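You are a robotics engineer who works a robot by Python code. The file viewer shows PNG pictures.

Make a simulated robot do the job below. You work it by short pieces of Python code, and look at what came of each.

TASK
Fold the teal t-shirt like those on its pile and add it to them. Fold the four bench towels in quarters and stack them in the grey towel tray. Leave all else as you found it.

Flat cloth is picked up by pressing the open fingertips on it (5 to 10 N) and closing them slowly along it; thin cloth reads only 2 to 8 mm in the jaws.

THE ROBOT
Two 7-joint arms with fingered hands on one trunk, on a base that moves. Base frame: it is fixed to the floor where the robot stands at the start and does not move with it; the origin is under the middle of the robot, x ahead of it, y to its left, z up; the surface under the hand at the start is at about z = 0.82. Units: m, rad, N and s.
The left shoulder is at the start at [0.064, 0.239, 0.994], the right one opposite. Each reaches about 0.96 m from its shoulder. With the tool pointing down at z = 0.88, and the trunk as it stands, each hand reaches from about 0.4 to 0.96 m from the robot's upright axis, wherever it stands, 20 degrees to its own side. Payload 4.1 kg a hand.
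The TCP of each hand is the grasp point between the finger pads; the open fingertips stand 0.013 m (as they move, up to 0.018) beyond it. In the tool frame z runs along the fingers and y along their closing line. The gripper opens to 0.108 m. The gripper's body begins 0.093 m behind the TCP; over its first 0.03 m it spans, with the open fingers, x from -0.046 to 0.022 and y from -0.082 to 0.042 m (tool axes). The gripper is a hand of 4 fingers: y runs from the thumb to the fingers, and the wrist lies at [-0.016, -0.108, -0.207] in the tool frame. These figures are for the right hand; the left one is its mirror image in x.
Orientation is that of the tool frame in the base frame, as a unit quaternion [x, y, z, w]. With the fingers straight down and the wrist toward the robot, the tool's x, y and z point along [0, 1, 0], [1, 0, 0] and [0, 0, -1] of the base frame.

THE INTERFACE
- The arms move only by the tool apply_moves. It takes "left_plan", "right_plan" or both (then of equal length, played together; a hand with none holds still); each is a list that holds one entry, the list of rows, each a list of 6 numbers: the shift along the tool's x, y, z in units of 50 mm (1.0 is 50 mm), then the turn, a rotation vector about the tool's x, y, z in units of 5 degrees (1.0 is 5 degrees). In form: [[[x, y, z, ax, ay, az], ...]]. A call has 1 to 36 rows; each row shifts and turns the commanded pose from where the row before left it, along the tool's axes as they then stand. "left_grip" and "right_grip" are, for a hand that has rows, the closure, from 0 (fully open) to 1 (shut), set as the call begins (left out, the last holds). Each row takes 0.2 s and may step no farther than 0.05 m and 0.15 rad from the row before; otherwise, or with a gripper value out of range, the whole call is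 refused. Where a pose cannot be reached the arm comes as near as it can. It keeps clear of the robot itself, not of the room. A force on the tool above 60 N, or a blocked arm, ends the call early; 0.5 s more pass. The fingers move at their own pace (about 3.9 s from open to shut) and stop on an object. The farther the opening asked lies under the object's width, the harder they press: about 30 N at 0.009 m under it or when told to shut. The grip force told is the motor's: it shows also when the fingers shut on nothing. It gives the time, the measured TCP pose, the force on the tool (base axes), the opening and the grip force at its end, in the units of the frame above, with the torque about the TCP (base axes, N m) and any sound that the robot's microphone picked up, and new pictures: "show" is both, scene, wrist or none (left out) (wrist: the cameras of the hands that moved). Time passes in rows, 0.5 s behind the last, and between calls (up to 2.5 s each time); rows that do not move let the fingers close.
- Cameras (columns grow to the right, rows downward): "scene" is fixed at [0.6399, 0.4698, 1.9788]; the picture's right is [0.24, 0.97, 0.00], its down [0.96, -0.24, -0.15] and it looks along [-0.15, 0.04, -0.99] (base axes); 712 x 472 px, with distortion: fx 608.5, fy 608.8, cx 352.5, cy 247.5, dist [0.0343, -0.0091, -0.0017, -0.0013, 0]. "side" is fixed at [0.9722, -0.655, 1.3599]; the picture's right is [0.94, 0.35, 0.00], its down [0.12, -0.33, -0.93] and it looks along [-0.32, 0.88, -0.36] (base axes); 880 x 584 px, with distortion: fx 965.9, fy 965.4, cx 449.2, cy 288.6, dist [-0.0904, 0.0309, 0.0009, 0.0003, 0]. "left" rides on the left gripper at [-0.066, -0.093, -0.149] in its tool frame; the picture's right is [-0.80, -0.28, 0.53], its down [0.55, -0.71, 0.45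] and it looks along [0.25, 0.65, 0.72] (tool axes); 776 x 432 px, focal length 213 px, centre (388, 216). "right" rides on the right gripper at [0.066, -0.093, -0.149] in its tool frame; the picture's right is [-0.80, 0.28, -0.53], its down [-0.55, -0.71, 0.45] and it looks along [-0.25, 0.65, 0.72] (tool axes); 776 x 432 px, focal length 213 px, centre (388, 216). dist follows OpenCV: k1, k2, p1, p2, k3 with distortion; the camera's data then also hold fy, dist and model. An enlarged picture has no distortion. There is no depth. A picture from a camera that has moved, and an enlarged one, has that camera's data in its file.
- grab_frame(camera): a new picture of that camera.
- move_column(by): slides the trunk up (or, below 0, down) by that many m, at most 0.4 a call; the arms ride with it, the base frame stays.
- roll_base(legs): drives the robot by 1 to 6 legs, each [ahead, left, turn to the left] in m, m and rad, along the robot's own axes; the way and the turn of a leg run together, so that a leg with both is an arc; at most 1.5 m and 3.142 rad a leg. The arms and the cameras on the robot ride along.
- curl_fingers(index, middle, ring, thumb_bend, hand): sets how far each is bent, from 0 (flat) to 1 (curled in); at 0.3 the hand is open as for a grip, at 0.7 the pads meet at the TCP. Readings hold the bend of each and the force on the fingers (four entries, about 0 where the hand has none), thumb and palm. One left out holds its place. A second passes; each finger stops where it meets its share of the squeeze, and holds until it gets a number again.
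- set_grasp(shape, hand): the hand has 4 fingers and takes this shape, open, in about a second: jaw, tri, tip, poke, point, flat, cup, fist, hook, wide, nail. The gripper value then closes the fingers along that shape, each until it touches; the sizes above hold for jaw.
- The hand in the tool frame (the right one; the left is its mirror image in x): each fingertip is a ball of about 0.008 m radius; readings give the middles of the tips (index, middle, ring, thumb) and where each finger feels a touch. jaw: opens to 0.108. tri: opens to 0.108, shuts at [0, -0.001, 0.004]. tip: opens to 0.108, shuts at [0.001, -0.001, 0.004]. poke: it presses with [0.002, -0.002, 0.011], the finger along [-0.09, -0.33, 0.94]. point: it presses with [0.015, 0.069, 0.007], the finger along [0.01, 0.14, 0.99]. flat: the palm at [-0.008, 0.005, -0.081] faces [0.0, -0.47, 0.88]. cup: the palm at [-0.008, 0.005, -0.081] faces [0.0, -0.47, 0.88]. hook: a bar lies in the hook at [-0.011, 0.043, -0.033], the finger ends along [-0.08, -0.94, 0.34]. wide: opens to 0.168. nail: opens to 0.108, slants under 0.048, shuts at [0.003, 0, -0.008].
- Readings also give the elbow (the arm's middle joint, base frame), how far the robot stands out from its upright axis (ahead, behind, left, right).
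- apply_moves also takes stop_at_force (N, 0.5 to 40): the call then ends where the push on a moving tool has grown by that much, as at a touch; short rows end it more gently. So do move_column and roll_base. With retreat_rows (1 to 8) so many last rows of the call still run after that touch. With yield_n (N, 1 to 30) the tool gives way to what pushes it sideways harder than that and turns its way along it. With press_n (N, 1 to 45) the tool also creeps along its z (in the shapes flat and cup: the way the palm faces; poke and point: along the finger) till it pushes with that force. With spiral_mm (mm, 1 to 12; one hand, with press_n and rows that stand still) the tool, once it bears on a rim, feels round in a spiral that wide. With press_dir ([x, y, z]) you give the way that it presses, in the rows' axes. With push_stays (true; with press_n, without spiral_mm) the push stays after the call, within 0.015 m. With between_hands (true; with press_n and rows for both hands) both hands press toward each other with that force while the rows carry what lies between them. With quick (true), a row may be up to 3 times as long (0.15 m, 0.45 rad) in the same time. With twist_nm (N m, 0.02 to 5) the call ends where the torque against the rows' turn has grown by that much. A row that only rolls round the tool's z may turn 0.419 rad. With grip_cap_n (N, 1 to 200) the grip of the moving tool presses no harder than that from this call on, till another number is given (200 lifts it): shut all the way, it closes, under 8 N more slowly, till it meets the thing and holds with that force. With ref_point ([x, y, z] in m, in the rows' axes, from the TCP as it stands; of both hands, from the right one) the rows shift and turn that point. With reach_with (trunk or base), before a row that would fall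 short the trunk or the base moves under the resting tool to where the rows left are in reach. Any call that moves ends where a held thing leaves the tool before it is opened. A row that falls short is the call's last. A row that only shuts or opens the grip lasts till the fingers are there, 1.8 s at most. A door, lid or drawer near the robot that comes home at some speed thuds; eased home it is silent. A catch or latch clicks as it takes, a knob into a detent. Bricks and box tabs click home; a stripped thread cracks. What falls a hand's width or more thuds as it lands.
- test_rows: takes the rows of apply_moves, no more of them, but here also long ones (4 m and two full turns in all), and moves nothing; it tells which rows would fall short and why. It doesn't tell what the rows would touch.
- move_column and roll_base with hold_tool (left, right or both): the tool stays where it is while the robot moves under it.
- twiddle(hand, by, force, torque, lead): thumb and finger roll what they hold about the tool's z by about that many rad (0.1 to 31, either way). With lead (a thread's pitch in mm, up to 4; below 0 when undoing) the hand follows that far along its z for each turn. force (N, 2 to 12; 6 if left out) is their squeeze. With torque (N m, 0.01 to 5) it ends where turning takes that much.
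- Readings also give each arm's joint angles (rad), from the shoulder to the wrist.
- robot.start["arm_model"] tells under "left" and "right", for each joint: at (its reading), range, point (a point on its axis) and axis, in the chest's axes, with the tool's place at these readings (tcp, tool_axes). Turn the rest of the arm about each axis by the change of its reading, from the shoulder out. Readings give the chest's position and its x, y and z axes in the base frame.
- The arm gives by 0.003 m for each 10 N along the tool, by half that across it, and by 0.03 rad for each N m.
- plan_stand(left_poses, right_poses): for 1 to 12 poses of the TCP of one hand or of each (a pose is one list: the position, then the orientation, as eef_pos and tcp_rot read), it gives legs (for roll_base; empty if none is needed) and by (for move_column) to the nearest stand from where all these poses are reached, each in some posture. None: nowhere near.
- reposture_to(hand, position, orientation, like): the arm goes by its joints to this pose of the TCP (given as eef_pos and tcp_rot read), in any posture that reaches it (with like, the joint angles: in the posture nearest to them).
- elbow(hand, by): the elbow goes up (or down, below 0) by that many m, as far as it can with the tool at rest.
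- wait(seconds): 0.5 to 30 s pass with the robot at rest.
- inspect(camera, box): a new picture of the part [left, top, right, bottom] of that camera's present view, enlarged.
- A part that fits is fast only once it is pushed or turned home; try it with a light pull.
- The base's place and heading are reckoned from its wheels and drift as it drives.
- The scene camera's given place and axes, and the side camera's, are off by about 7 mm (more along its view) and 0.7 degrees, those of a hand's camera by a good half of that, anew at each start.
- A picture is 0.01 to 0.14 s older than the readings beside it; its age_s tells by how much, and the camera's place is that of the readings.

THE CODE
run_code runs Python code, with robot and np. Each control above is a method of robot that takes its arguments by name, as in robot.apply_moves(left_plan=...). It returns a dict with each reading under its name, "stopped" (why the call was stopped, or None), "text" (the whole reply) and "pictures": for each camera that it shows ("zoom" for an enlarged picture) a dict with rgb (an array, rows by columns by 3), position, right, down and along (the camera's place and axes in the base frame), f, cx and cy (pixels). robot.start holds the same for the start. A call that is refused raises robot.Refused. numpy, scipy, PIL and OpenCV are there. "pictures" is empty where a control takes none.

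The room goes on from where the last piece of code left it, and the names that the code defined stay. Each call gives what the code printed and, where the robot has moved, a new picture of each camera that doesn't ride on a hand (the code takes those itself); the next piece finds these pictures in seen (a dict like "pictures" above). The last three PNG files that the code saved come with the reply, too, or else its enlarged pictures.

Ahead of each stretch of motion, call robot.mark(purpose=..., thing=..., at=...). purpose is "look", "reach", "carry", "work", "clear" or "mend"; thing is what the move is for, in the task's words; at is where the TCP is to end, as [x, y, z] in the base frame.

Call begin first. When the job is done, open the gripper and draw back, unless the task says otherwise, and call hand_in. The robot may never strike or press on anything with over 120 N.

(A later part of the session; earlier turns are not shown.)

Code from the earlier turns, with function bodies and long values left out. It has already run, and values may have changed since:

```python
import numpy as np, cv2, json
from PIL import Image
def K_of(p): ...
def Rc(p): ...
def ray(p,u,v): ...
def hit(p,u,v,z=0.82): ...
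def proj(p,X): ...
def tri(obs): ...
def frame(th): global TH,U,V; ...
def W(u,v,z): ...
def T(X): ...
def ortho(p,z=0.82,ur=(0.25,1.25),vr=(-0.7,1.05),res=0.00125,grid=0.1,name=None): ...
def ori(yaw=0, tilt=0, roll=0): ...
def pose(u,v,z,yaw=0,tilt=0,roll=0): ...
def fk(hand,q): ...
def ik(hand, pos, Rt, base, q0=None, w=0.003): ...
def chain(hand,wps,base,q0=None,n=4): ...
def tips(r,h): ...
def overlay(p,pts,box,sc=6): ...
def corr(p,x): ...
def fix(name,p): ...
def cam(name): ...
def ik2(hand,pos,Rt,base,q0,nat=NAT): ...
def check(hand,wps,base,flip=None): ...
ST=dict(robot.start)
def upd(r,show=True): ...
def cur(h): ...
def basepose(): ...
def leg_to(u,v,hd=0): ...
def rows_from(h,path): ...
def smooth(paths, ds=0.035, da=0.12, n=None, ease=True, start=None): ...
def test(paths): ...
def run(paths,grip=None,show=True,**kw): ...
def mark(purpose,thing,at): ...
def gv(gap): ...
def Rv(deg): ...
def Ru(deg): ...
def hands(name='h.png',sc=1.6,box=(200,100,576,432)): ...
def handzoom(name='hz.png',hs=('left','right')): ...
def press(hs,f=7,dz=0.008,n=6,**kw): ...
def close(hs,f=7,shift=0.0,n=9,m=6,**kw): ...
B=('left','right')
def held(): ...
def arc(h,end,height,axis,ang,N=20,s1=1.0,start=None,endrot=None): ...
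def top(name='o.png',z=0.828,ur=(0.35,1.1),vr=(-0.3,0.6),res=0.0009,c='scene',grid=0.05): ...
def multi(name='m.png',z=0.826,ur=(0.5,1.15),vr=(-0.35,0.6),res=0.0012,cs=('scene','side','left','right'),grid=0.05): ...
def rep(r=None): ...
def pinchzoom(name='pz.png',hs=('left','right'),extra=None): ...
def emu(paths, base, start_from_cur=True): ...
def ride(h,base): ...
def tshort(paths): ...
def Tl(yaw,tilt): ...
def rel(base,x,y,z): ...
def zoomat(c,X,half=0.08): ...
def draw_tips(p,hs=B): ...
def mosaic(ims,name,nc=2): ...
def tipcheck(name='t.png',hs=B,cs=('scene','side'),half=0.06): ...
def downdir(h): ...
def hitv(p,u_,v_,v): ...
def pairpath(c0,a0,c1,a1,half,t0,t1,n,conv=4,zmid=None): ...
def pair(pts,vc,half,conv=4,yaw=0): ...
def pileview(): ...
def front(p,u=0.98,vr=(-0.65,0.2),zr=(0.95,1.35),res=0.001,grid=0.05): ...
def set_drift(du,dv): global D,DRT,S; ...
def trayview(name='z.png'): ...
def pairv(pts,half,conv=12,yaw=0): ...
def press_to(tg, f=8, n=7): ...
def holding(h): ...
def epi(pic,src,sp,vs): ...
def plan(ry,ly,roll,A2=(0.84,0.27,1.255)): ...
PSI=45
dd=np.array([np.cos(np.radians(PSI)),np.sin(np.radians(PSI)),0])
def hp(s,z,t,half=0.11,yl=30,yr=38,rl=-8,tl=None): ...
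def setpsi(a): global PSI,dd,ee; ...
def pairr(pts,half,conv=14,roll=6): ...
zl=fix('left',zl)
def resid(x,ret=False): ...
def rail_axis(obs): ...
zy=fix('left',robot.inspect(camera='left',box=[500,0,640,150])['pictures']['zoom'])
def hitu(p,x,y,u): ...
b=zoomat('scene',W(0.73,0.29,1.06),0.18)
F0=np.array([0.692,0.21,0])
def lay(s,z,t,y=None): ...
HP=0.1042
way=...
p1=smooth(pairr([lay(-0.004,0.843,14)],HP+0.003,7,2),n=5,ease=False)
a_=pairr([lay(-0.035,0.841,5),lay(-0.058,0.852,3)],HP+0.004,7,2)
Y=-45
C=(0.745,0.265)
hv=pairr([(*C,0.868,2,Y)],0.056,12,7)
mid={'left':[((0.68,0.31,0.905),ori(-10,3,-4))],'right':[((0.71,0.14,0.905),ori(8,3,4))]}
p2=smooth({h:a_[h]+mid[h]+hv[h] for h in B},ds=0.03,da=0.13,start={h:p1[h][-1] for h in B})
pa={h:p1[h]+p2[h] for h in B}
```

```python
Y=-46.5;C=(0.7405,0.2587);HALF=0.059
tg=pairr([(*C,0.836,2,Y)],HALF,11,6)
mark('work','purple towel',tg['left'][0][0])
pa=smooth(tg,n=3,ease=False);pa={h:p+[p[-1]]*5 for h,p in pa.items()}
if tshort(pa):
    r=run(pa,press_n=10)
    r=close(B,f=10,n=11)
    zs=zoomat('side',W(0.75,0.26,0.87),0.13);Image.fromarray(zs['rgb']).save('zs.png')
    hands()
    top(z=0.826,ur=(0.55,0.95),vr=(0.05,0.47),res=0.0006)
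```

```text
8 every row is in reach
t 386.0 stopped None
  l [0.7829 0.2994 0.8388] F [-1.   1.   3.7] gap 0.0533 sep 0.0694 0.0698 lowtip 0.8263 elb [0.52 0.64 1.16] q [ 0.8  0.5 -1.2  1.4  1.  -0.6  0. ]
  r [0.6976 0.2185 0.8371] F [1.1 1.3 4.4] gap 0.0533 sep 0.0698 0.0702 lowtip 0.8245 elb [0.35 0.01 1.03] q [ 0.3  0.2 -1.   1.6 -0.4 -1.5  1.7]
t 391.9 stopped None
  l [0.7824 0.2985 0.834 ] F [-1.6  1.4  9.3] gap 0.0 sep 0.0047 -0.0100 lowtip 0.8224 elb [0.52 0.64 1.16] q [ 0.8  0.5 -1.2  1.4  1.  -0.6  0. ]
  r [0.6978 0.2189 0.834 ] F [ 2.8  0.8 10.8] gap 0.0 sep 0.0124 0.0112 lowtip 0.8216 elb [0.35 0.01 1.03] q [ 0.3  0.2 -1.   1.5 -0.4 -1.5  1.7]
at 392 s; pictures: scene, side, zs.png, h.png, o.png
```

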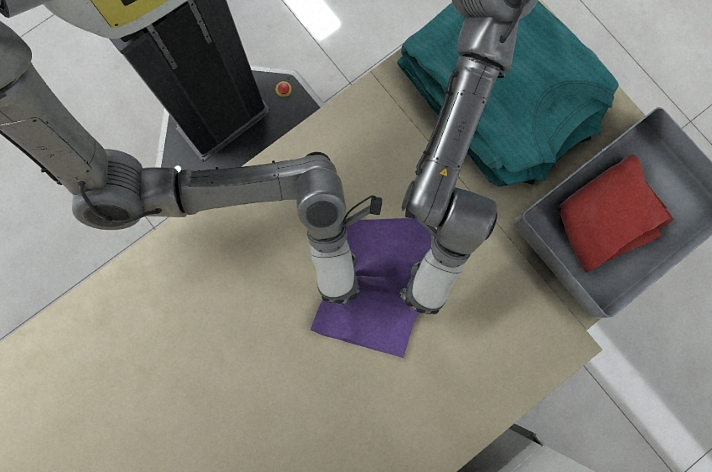

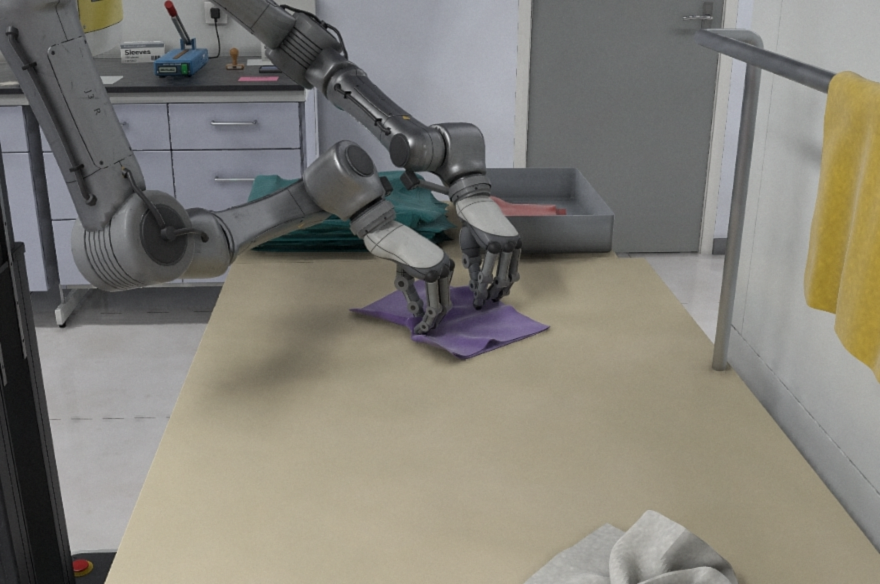

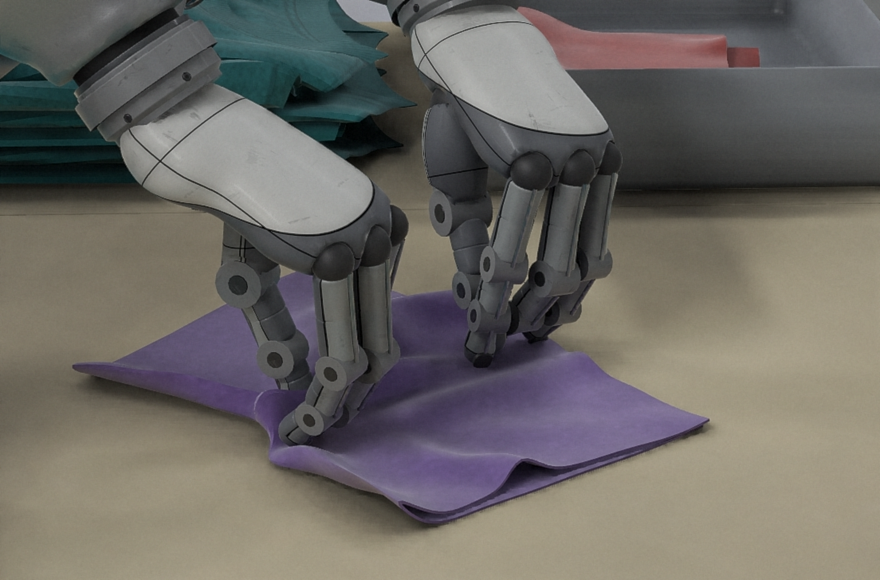

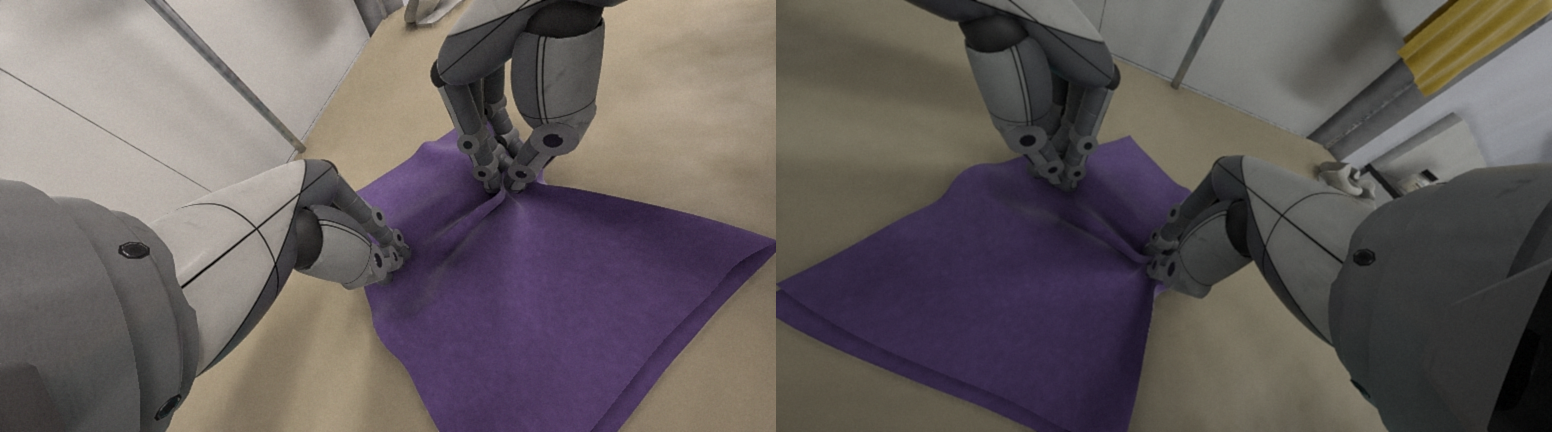

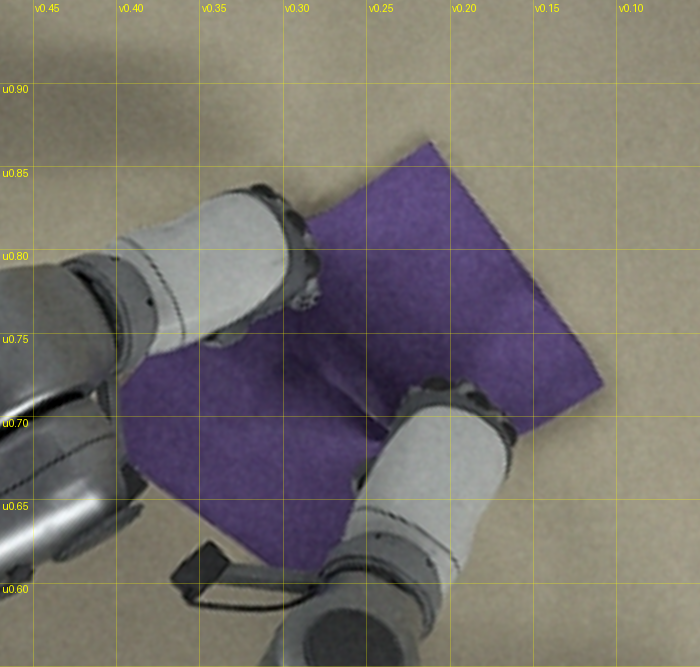

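```python
ps=multi(z=0.825,ur=(0.55,0.92),vr=(0.07,0.47),res=0.00055,cs=('left','right','side','scene'),grid=0.025)
print(np.round([T(x) for x in tips(ST,'left')],3))
```

```text
[[0.775 0.288 0.83 ]
 [0.787 0.313 0.834]
 [0.806 0.313 0.831]
 [0.781 0.297 0.832]]
at 392 s; pictures: m.png
```

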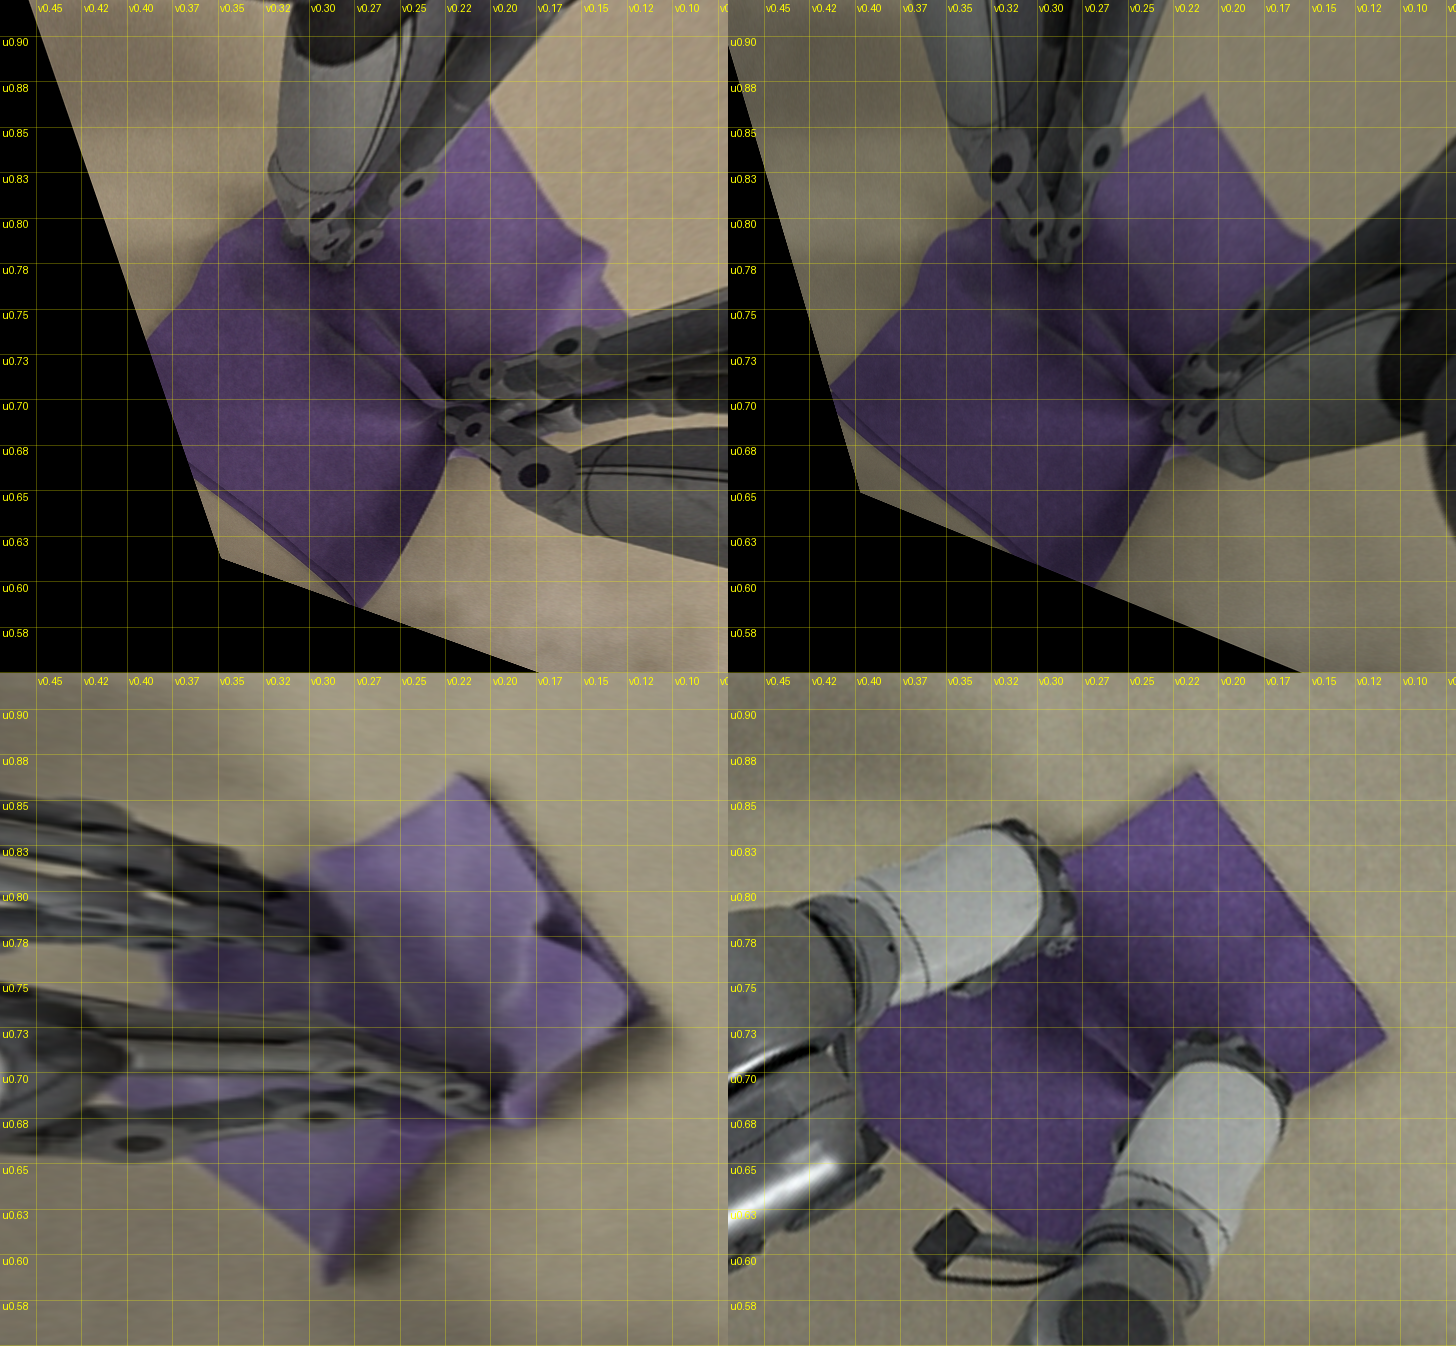

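```python
Rl=ori(-55,3,-6);P_=np.array([0.777,0.301,0.0])
mark('mend','purple towel',(0.777,0.301,0.834))
pa=smooth({'left':[(P_+[0.002,0,0.85],Rl),(P_+[0,0,0.851],Rl),(P_+[0,0,0.838],Rl)]},n=9,ease=False)
pa['left']=[(cur('left')[0]+[0,0,0.008],Rl),(P_+[0.002,0,0.849],Rl)]+[(P_+[0,0,0.85],Rl)]*6+[(P_+[0,0,0.843],Rl),(P_+[0,0,0.837],Rl)]
r=run(pa,grip={'left':gv(0.055)})
r=press(['left'],f=11,dz=0.003,n=5)
print(np.round([T(x) for x in tips(ST,'left')],3))
zs=zoomat('side',W(0.77,0.29,0.85),0.08);Image.fromarray(zs['rgb']).save('zs.png')
hands()
```

```text
t 394.6 stopped None
  l [0.7769 0.3013 0.8367] F [1.7 1.1 8.9] gap 0.0554 sep 0.0700 0.0696 lowtip 0.8236 elb [0.51 0.65 1.14] q [ 0.7  0.5 -1.2  1.5  0.9 -0.6  0.1]
  r [0.6977 0.2188 0.8341] F [ 2.9  0.3 10.8] gap 0.0 sep 0.0124 0.0112 lowtip 0.8217 elb [0.35 0.01 1.03] q [ 0.3  0.2 -1.   1.5 -0.4 -1.5  1.7]
t 396.1 stopped None
  l [0.7771 0.301  0.8365] F [0.  1.5 9.7] gap 0.0554 sep 0.0704 0.0700 lowtip 0.8246 elb [0.51 0.65 1.14] q [ 0.7  0.5 -1.2  1.4  0.9 -0.6  0.1]
  r [0.6977 0.2188 0.834 ] F [ 2.7  0.2 10.8] gap 0.0 sep 0.0124 0.0112 lowtip 0.8216 elb [0.35 0.01 1.03] q [ 0.3  0.2 -1.   1.5 -0.4 -1.5  1.7]
[[0.789 0.267 0.833]
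 [0.804 0.278 0.833]
 [0.821 0.287 0.836]
 [0.759 0.331 0.833]]
at 396 s; pictures: scene, side, zs.png, h.png
```

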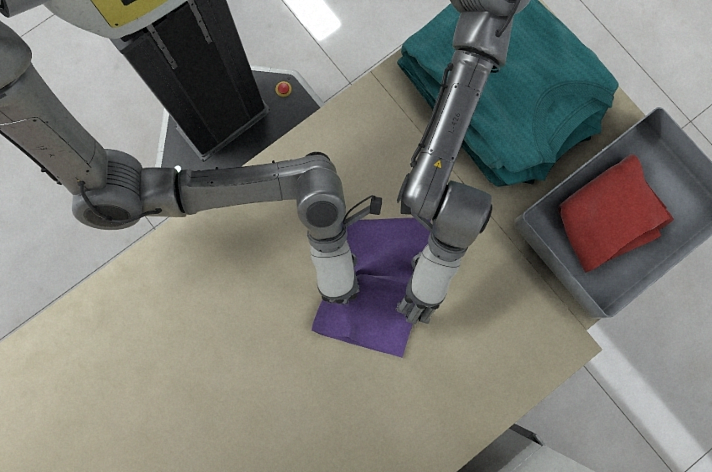

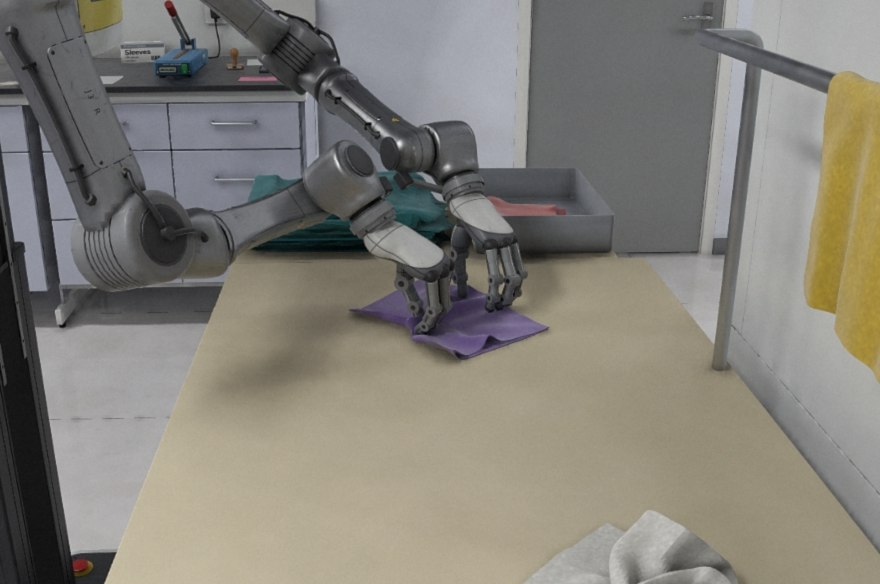

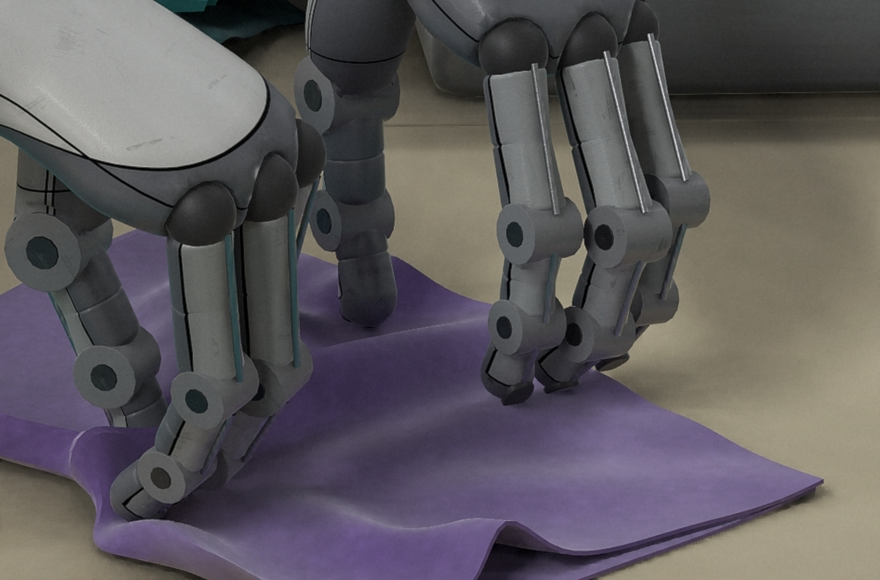

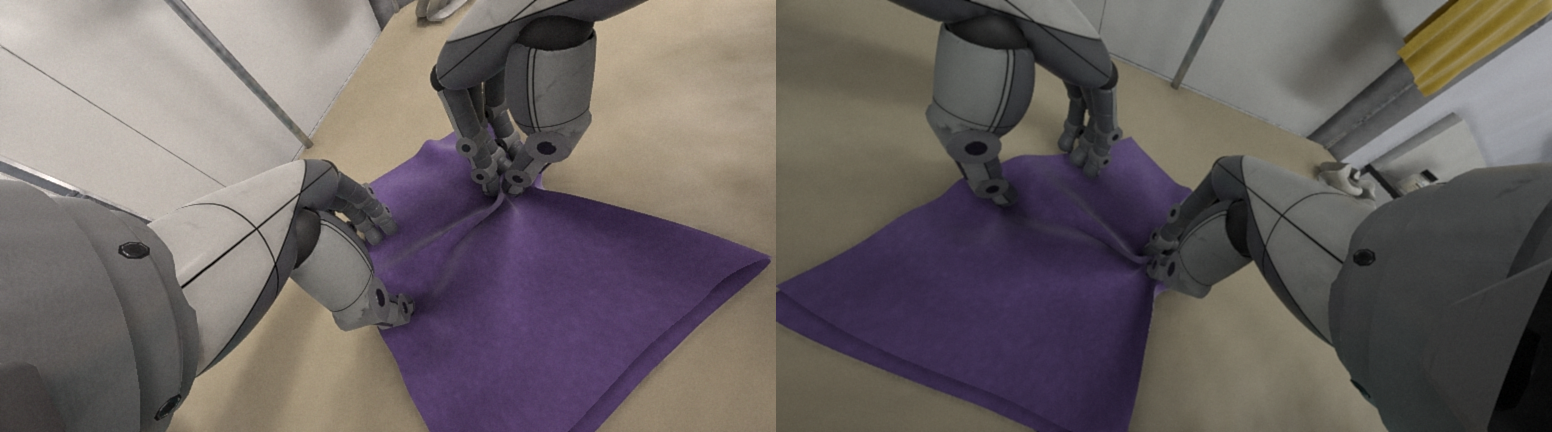

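```python
r=close(['left'],f=12,n=11)
zs=zoomat('side',W(0.75,0.27,0.85),0.11);Image.fromarray(zs['rgb']).save('zs.png')
hands()
ps=multi(z=0.825,ur=(0.55,0.92),vr=(0.07,0.47),res=0.00055,cs=('right','scene'),grid=0.025)
```

```text
t 401.0 stopped None
  l [0.7778 0.3005 0.8378] F [ 0.4  0.5 12.1] gap 0.0 sep 0.0151 0.0149 lowtip 0.8268 elb [0.51 0.65 1.14] q [ 0.7  0.5 -1.2  1.4  0.9 -0.6  0.1]
  r [0.6977 0.219  0.8341] F [ 3.1  0.9 10.5] gap 0.0 sep 0.0124 0.0112 lowtip 0.8217 elb [0.35 0.01 1.03] q [ 0.3  0.2 -1.   1.5 -0.4 -1.5  1.7]
at 401 s; pictures: scene, side, zs.png, h.png, m.png
```

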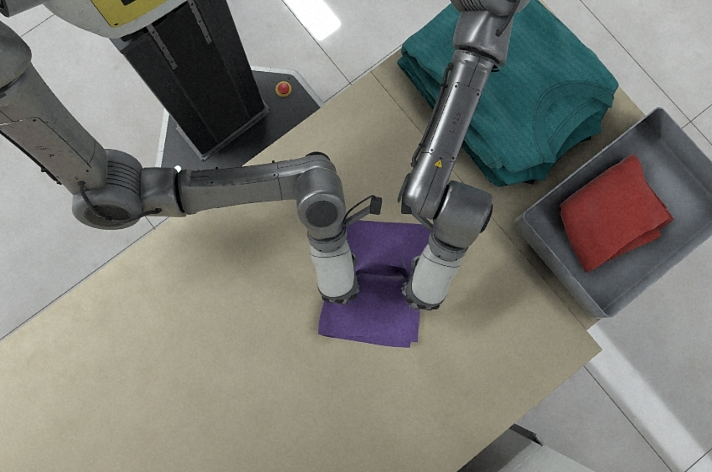

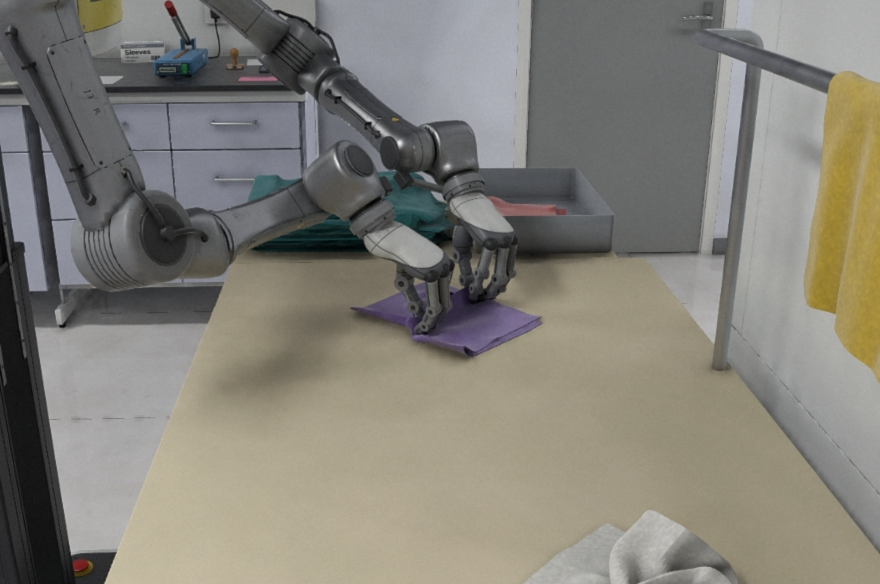

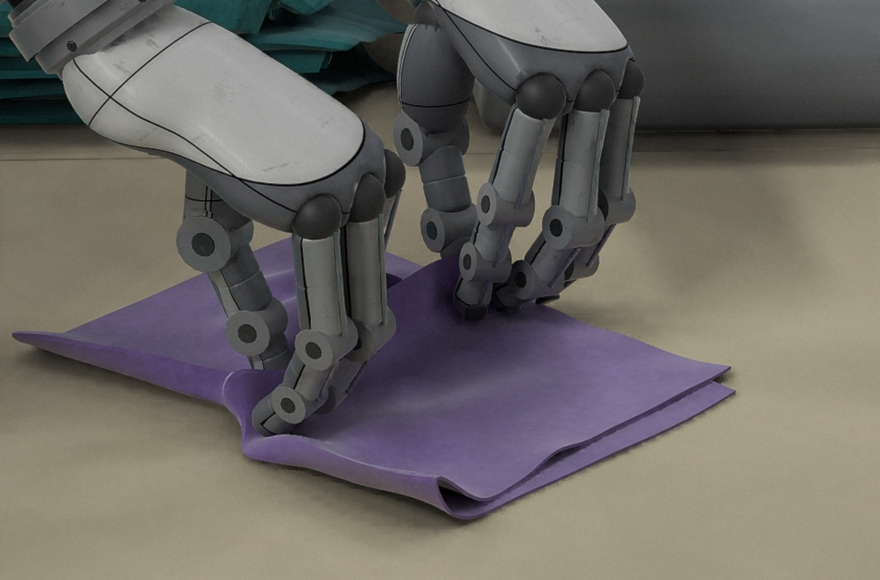

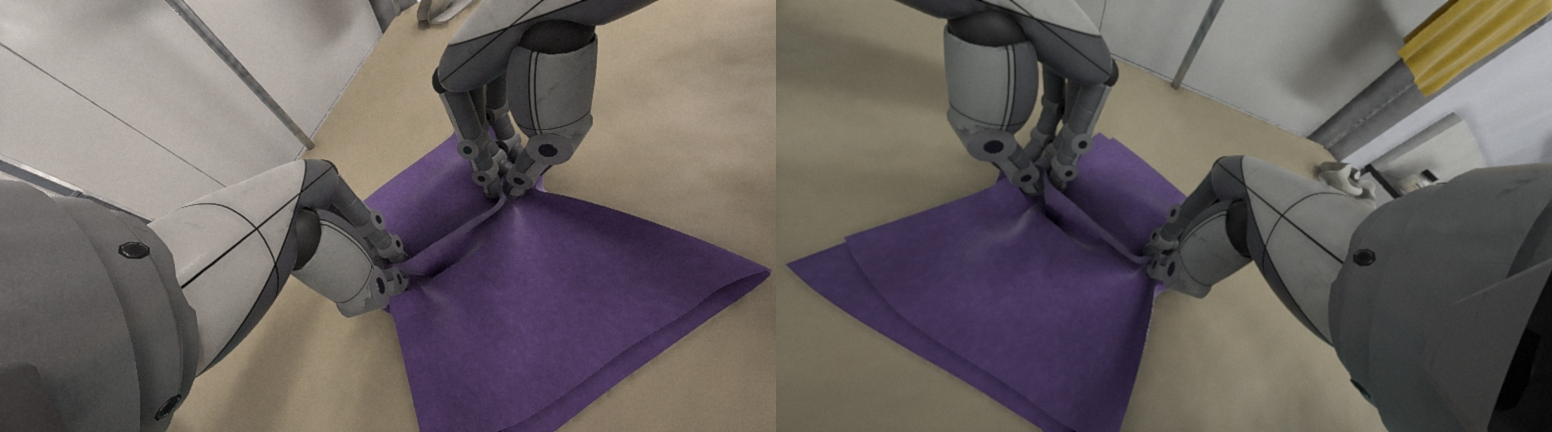

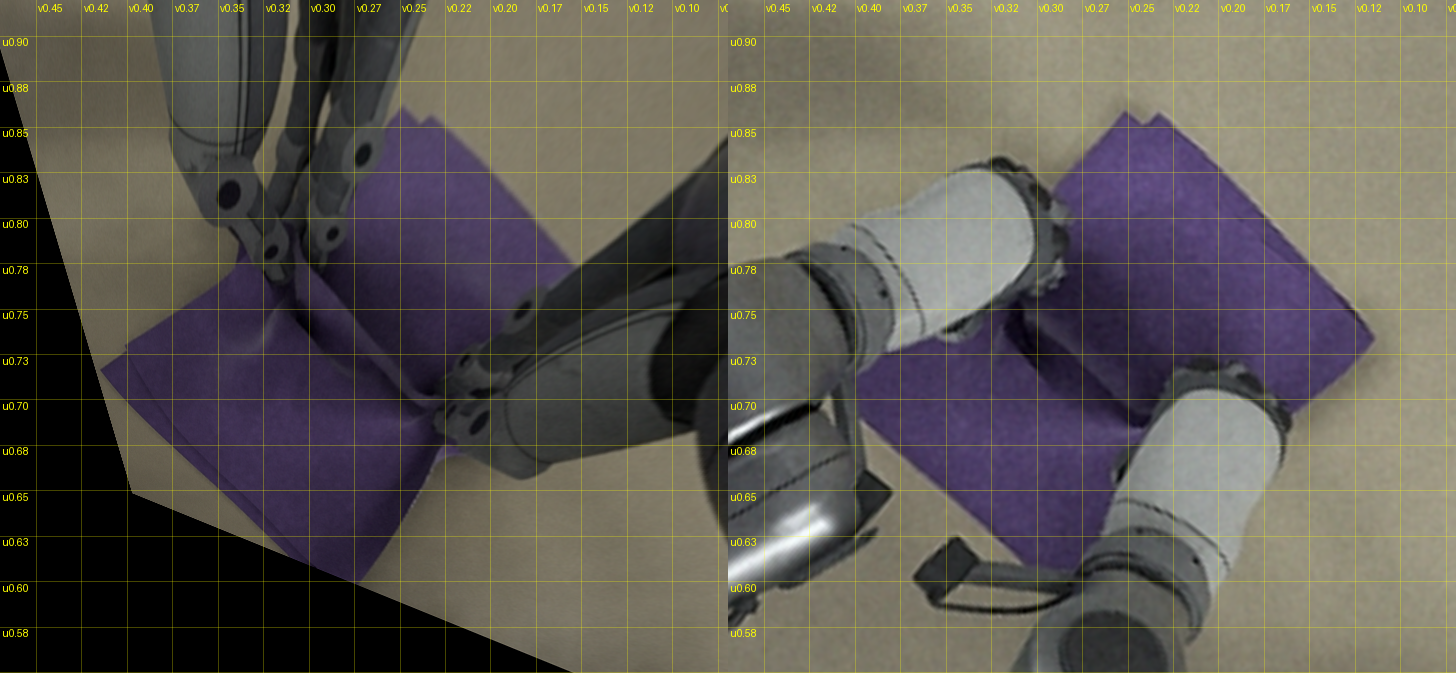

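```python
HALF=0.0572
wp=pairr([(0.741,0.261,0.90,2,-44.5),(0.795,0.268,1.02,8,-35),(0.923,0.282,1.09,20,-18.2)],HALF,10,6)
pa=smooth(wp,ds=0.033)
if tshort(pa):
    mark('carry','purple towel',(1.0,0.75,1.09))
    r=run(pa)
    zs=zoomat('side',W(0.93,0.287,1.03),0.13);Image.fromarray(zs['rgb']).save('zs.png')
    if holding('left') and holding('right'):
        r=upd(robot.roll_base(legs=[leg_to(0.275,0.46,18)]));print(basepose())
        ps=multi(z=0.891,ur=(0.72,1.16),vr=(0.48,0.94),res=0.0007)
    hands()
```

```text
14 every row is in reach
t 404.4 stopped None
  l [0.9403 0.3362 1.0858] F [-0.2 -2.   2.5] gap 0.0 sep 0.0141 0.0141 lowtip 1.0709 elb [0.54 0.66 1.19] q [ 0.8  0.6 -0.8  1.6  0.6 -0.8  0.6]
  r [0.9057 0.227  1.086 ] F [-1.3  0.1 -0.2] gap 0.0 sep 0.0112 0.0114 lowtip 1.0706 elb [ 0.52 -0.02  1.13] q [ 0.7  0.3 -0.8  1.6 -0.1 -1.3  1.2]
t 407.3 stopped None
  l [0.9963 0.7589 1.0854] F [1.  0.7 3.2] gap 0.0 sep 0.0123 0.0123 lowtip 1.0703 elb [0.51 0.94 1.19] q [ 0.8  0.6 -0.8  1.6  0.6 -0.8  0.6]
  r [0.9973 0.645  1.0854] F [ 0.   0.5 -0.3] gap 0.0 sep 0.0112 0.0115 lowtip 1.0700 elb [0.7  0.28 1.13] q [ 0.7  0.3 -0.8  1.6 -0.1 -1.3  1.2]
(np.float64(0.2731168066283004), np.float64(0.459635877556528), np.float64(17.282144367471602), 1.3906)
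at 408 s; pictures: scene, side, zs.png, m.png, h.png
```

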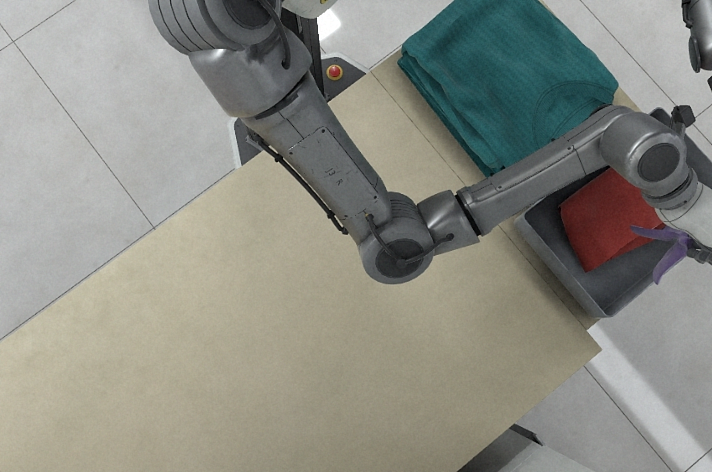

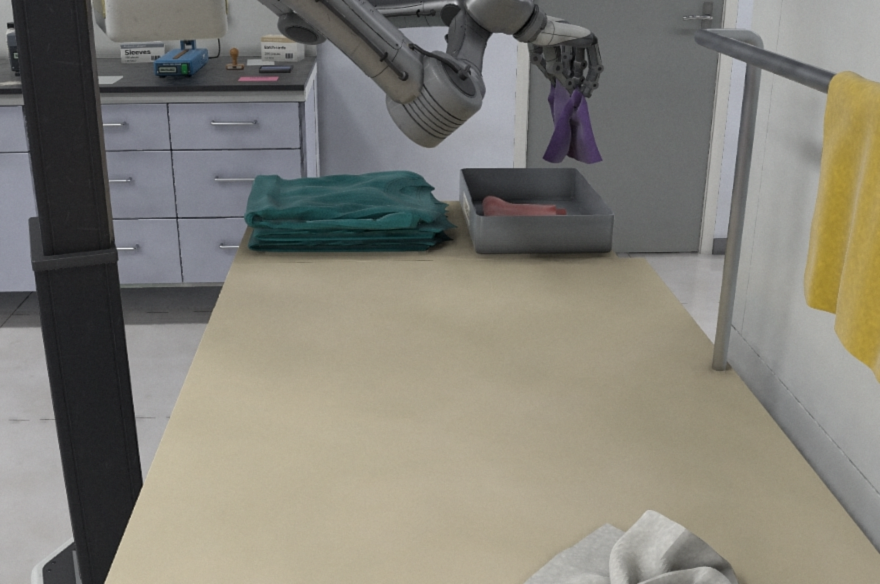

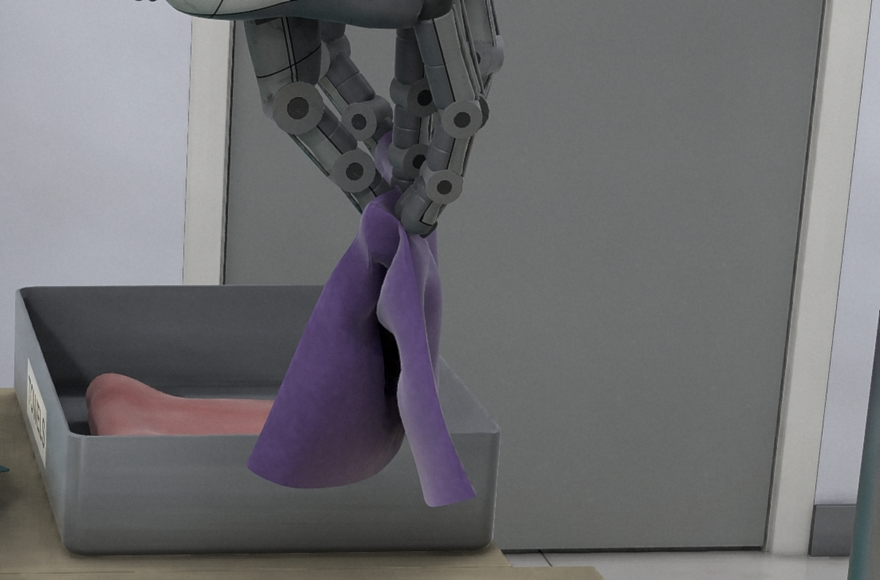

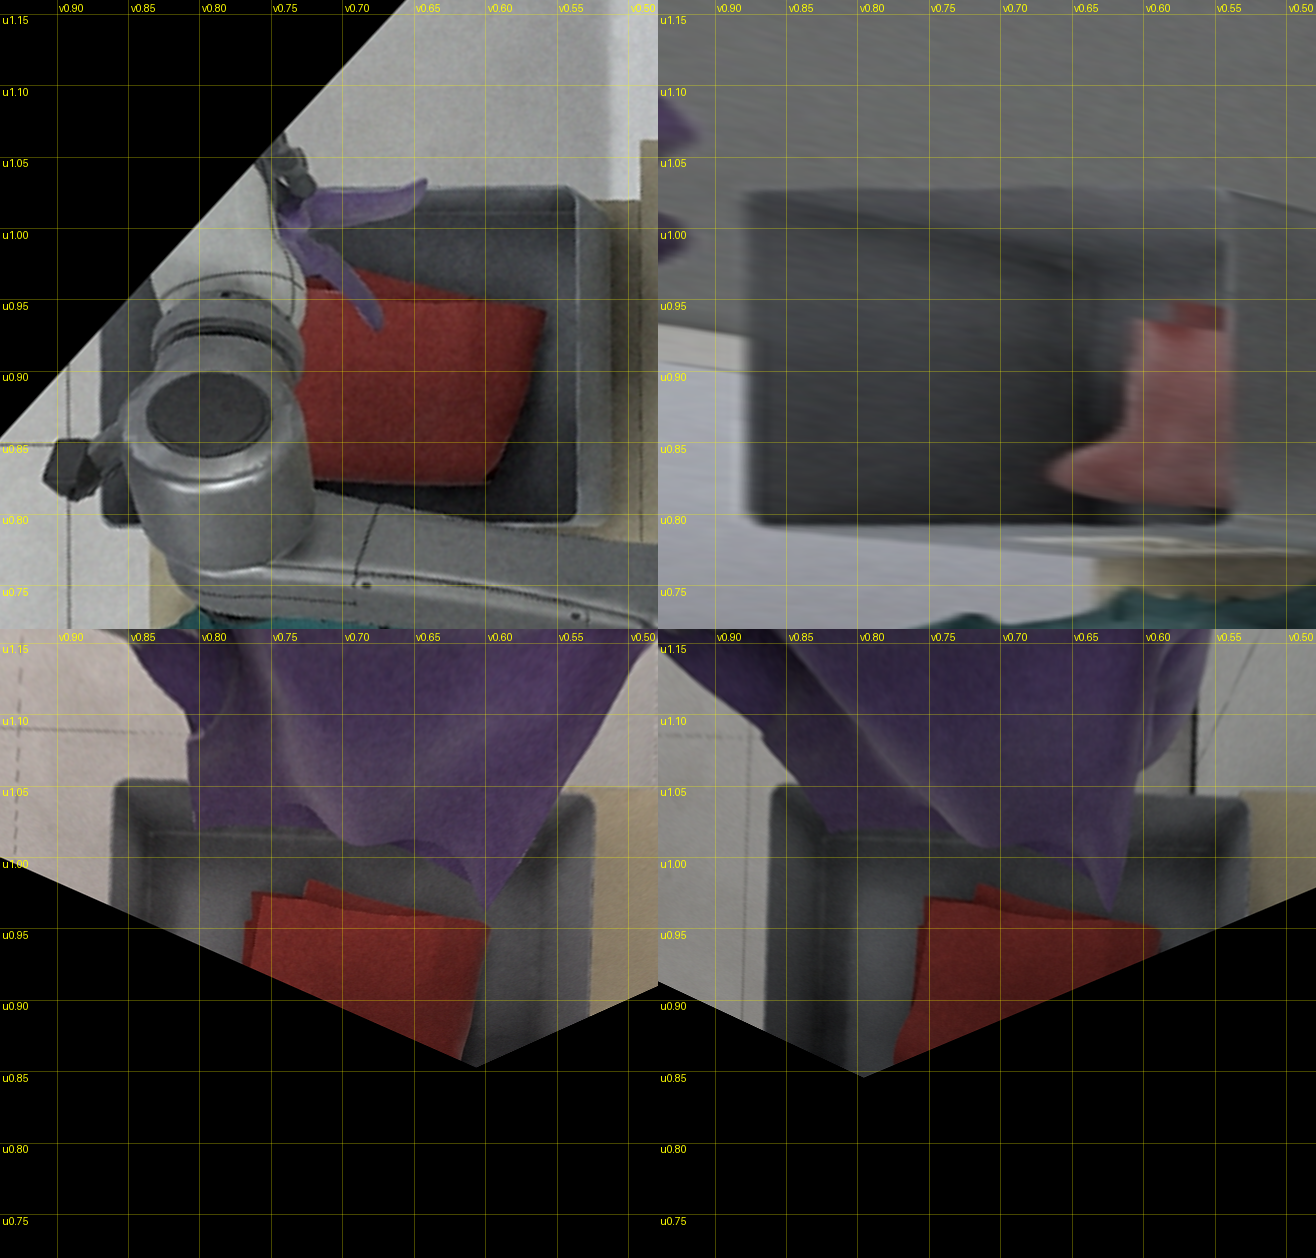

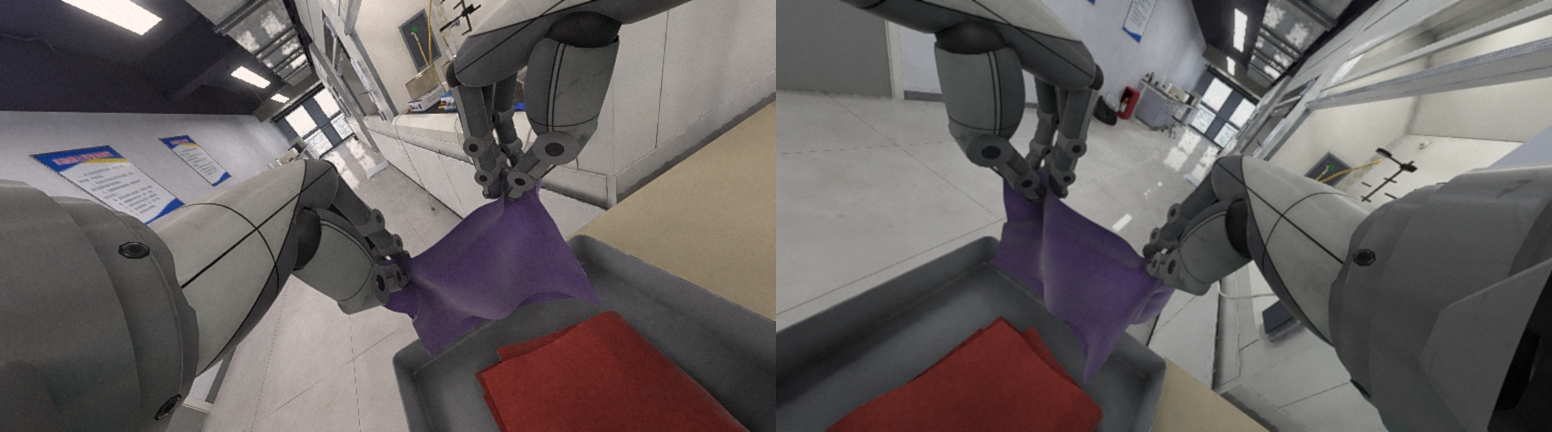

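```python
set_drift(0.029,-0.025);VC=0.683;HALF=0.0585;YT=-1.5
ent=[(1.09,VC+0.004,1.075,29,YT),(1.135,VC,1.04,35,YT),(1.135,VC,0.98,35,YT),(1.075,VC,0.952,31,YT),(1.01,VC,0.935,25,YT)]
fin=[(0.95,VC,0.916,18,YT),(0.905,VC,0.895,12,YT),(0.884,VC,0.878,10,YT)]
ok=tshort(smooth(pairr(ent+fin,HALF,10,6),ds=0.03))
pa=smooth(pairr(ent,HALF,10,6),ds=0.025)
if ok and tshort(pa):
    mark('carry','purple towel',(0.884,VC,0.878))
    r=run(pa)
    zs=zoomat('side',W(1.0,0.70,0.92),0.13);Image.fromarray(zs['rgb']).save('zs.png')
    hands()
    b=zoomat('scene',W(1.0,0.66,0.9),0.16);Image.fromarray(b['rgb']).save('b.png')
```

```text
19 left hand would fall short: row 8 (row 8: the arm is stretched; short by 0.006 m and 0.0 rad; another posture of the arm reaches the last pose; with reach_with the robot looks for a place from which the rows are in reach)
at 408 s; pictures: scene, side
```

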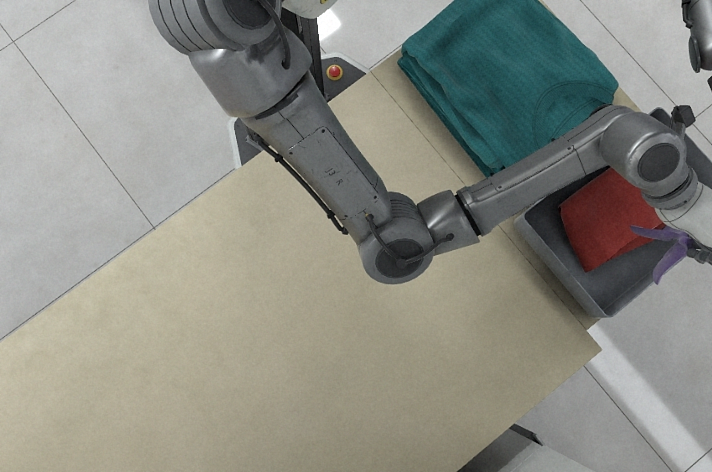

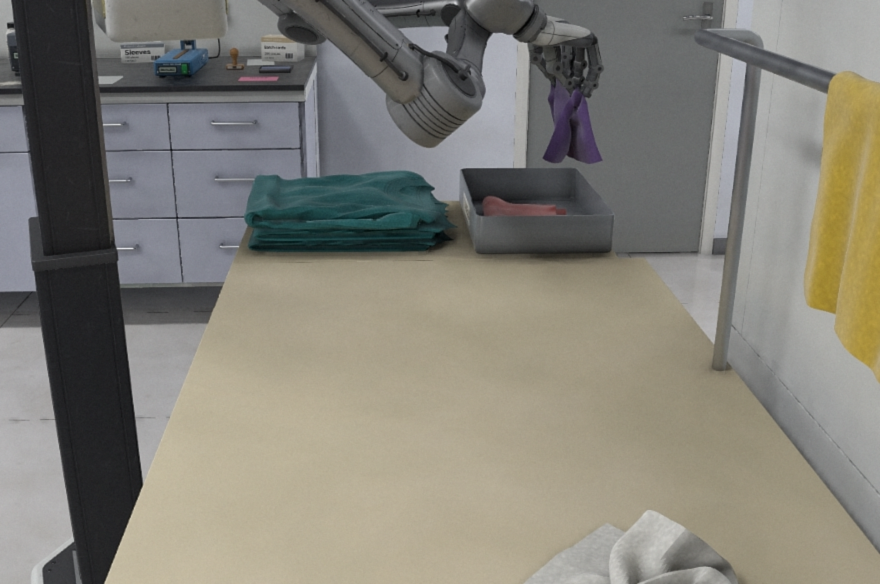

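```python
ent=[(1.085,VC+0.004,1.075,29,4),(1.128,VC,1.04,34,8),(1.125,VC,0.982,34,8),(1.072,VC,0.952,31,3),(1.01,VC,0.935,25,YT)]
ok=tshort(smooth(pairr(ent+fin,HALF,10,6),ds=0.03))
pa=smooth(pairr(ent,HALF,10,6),ds=0.025)
if ok and tshort(pa):
    mark('carry','purple towel',(0.884,VC,0.878))
    r=run(pa)
    zs=zoomat('side',W(1.0,0.70,0.92),0.13);Image.fromarray(zs['rgb']).save('zs.png')
    hands()
    b=zoomat('scene',W(1.0,0.66,0.9),0.16);Image.fromarray(b['rgb']).save('b.png')
```

```text
19 every row is in reach
17 every row is in reach
t 412.6 stopped None
  l [1.0116 0.7408 0.9363] F [ 0.1 -0.6  2.7] gap 0.0 sep 0.0131 0.0123 lowtip 0.9202 elb [0.51 0.89 1.14] q [ 0.7  0.4 -1.   1.2  0.3 -0.3  0.7]
  r [1.0076 0.6238 0.9363] F [ 0.1  0.3 -0.1] gap 0.0 sep 0.0114 0.0117 lowtip 0.9212 elb [0.62 0.29 1.07] q [ 0.5  0.2 -0.7  1.3 -0.5 -0.9  1.3]
at 413 s; pictures: scene, side, zs.png, h.png, b.png
```

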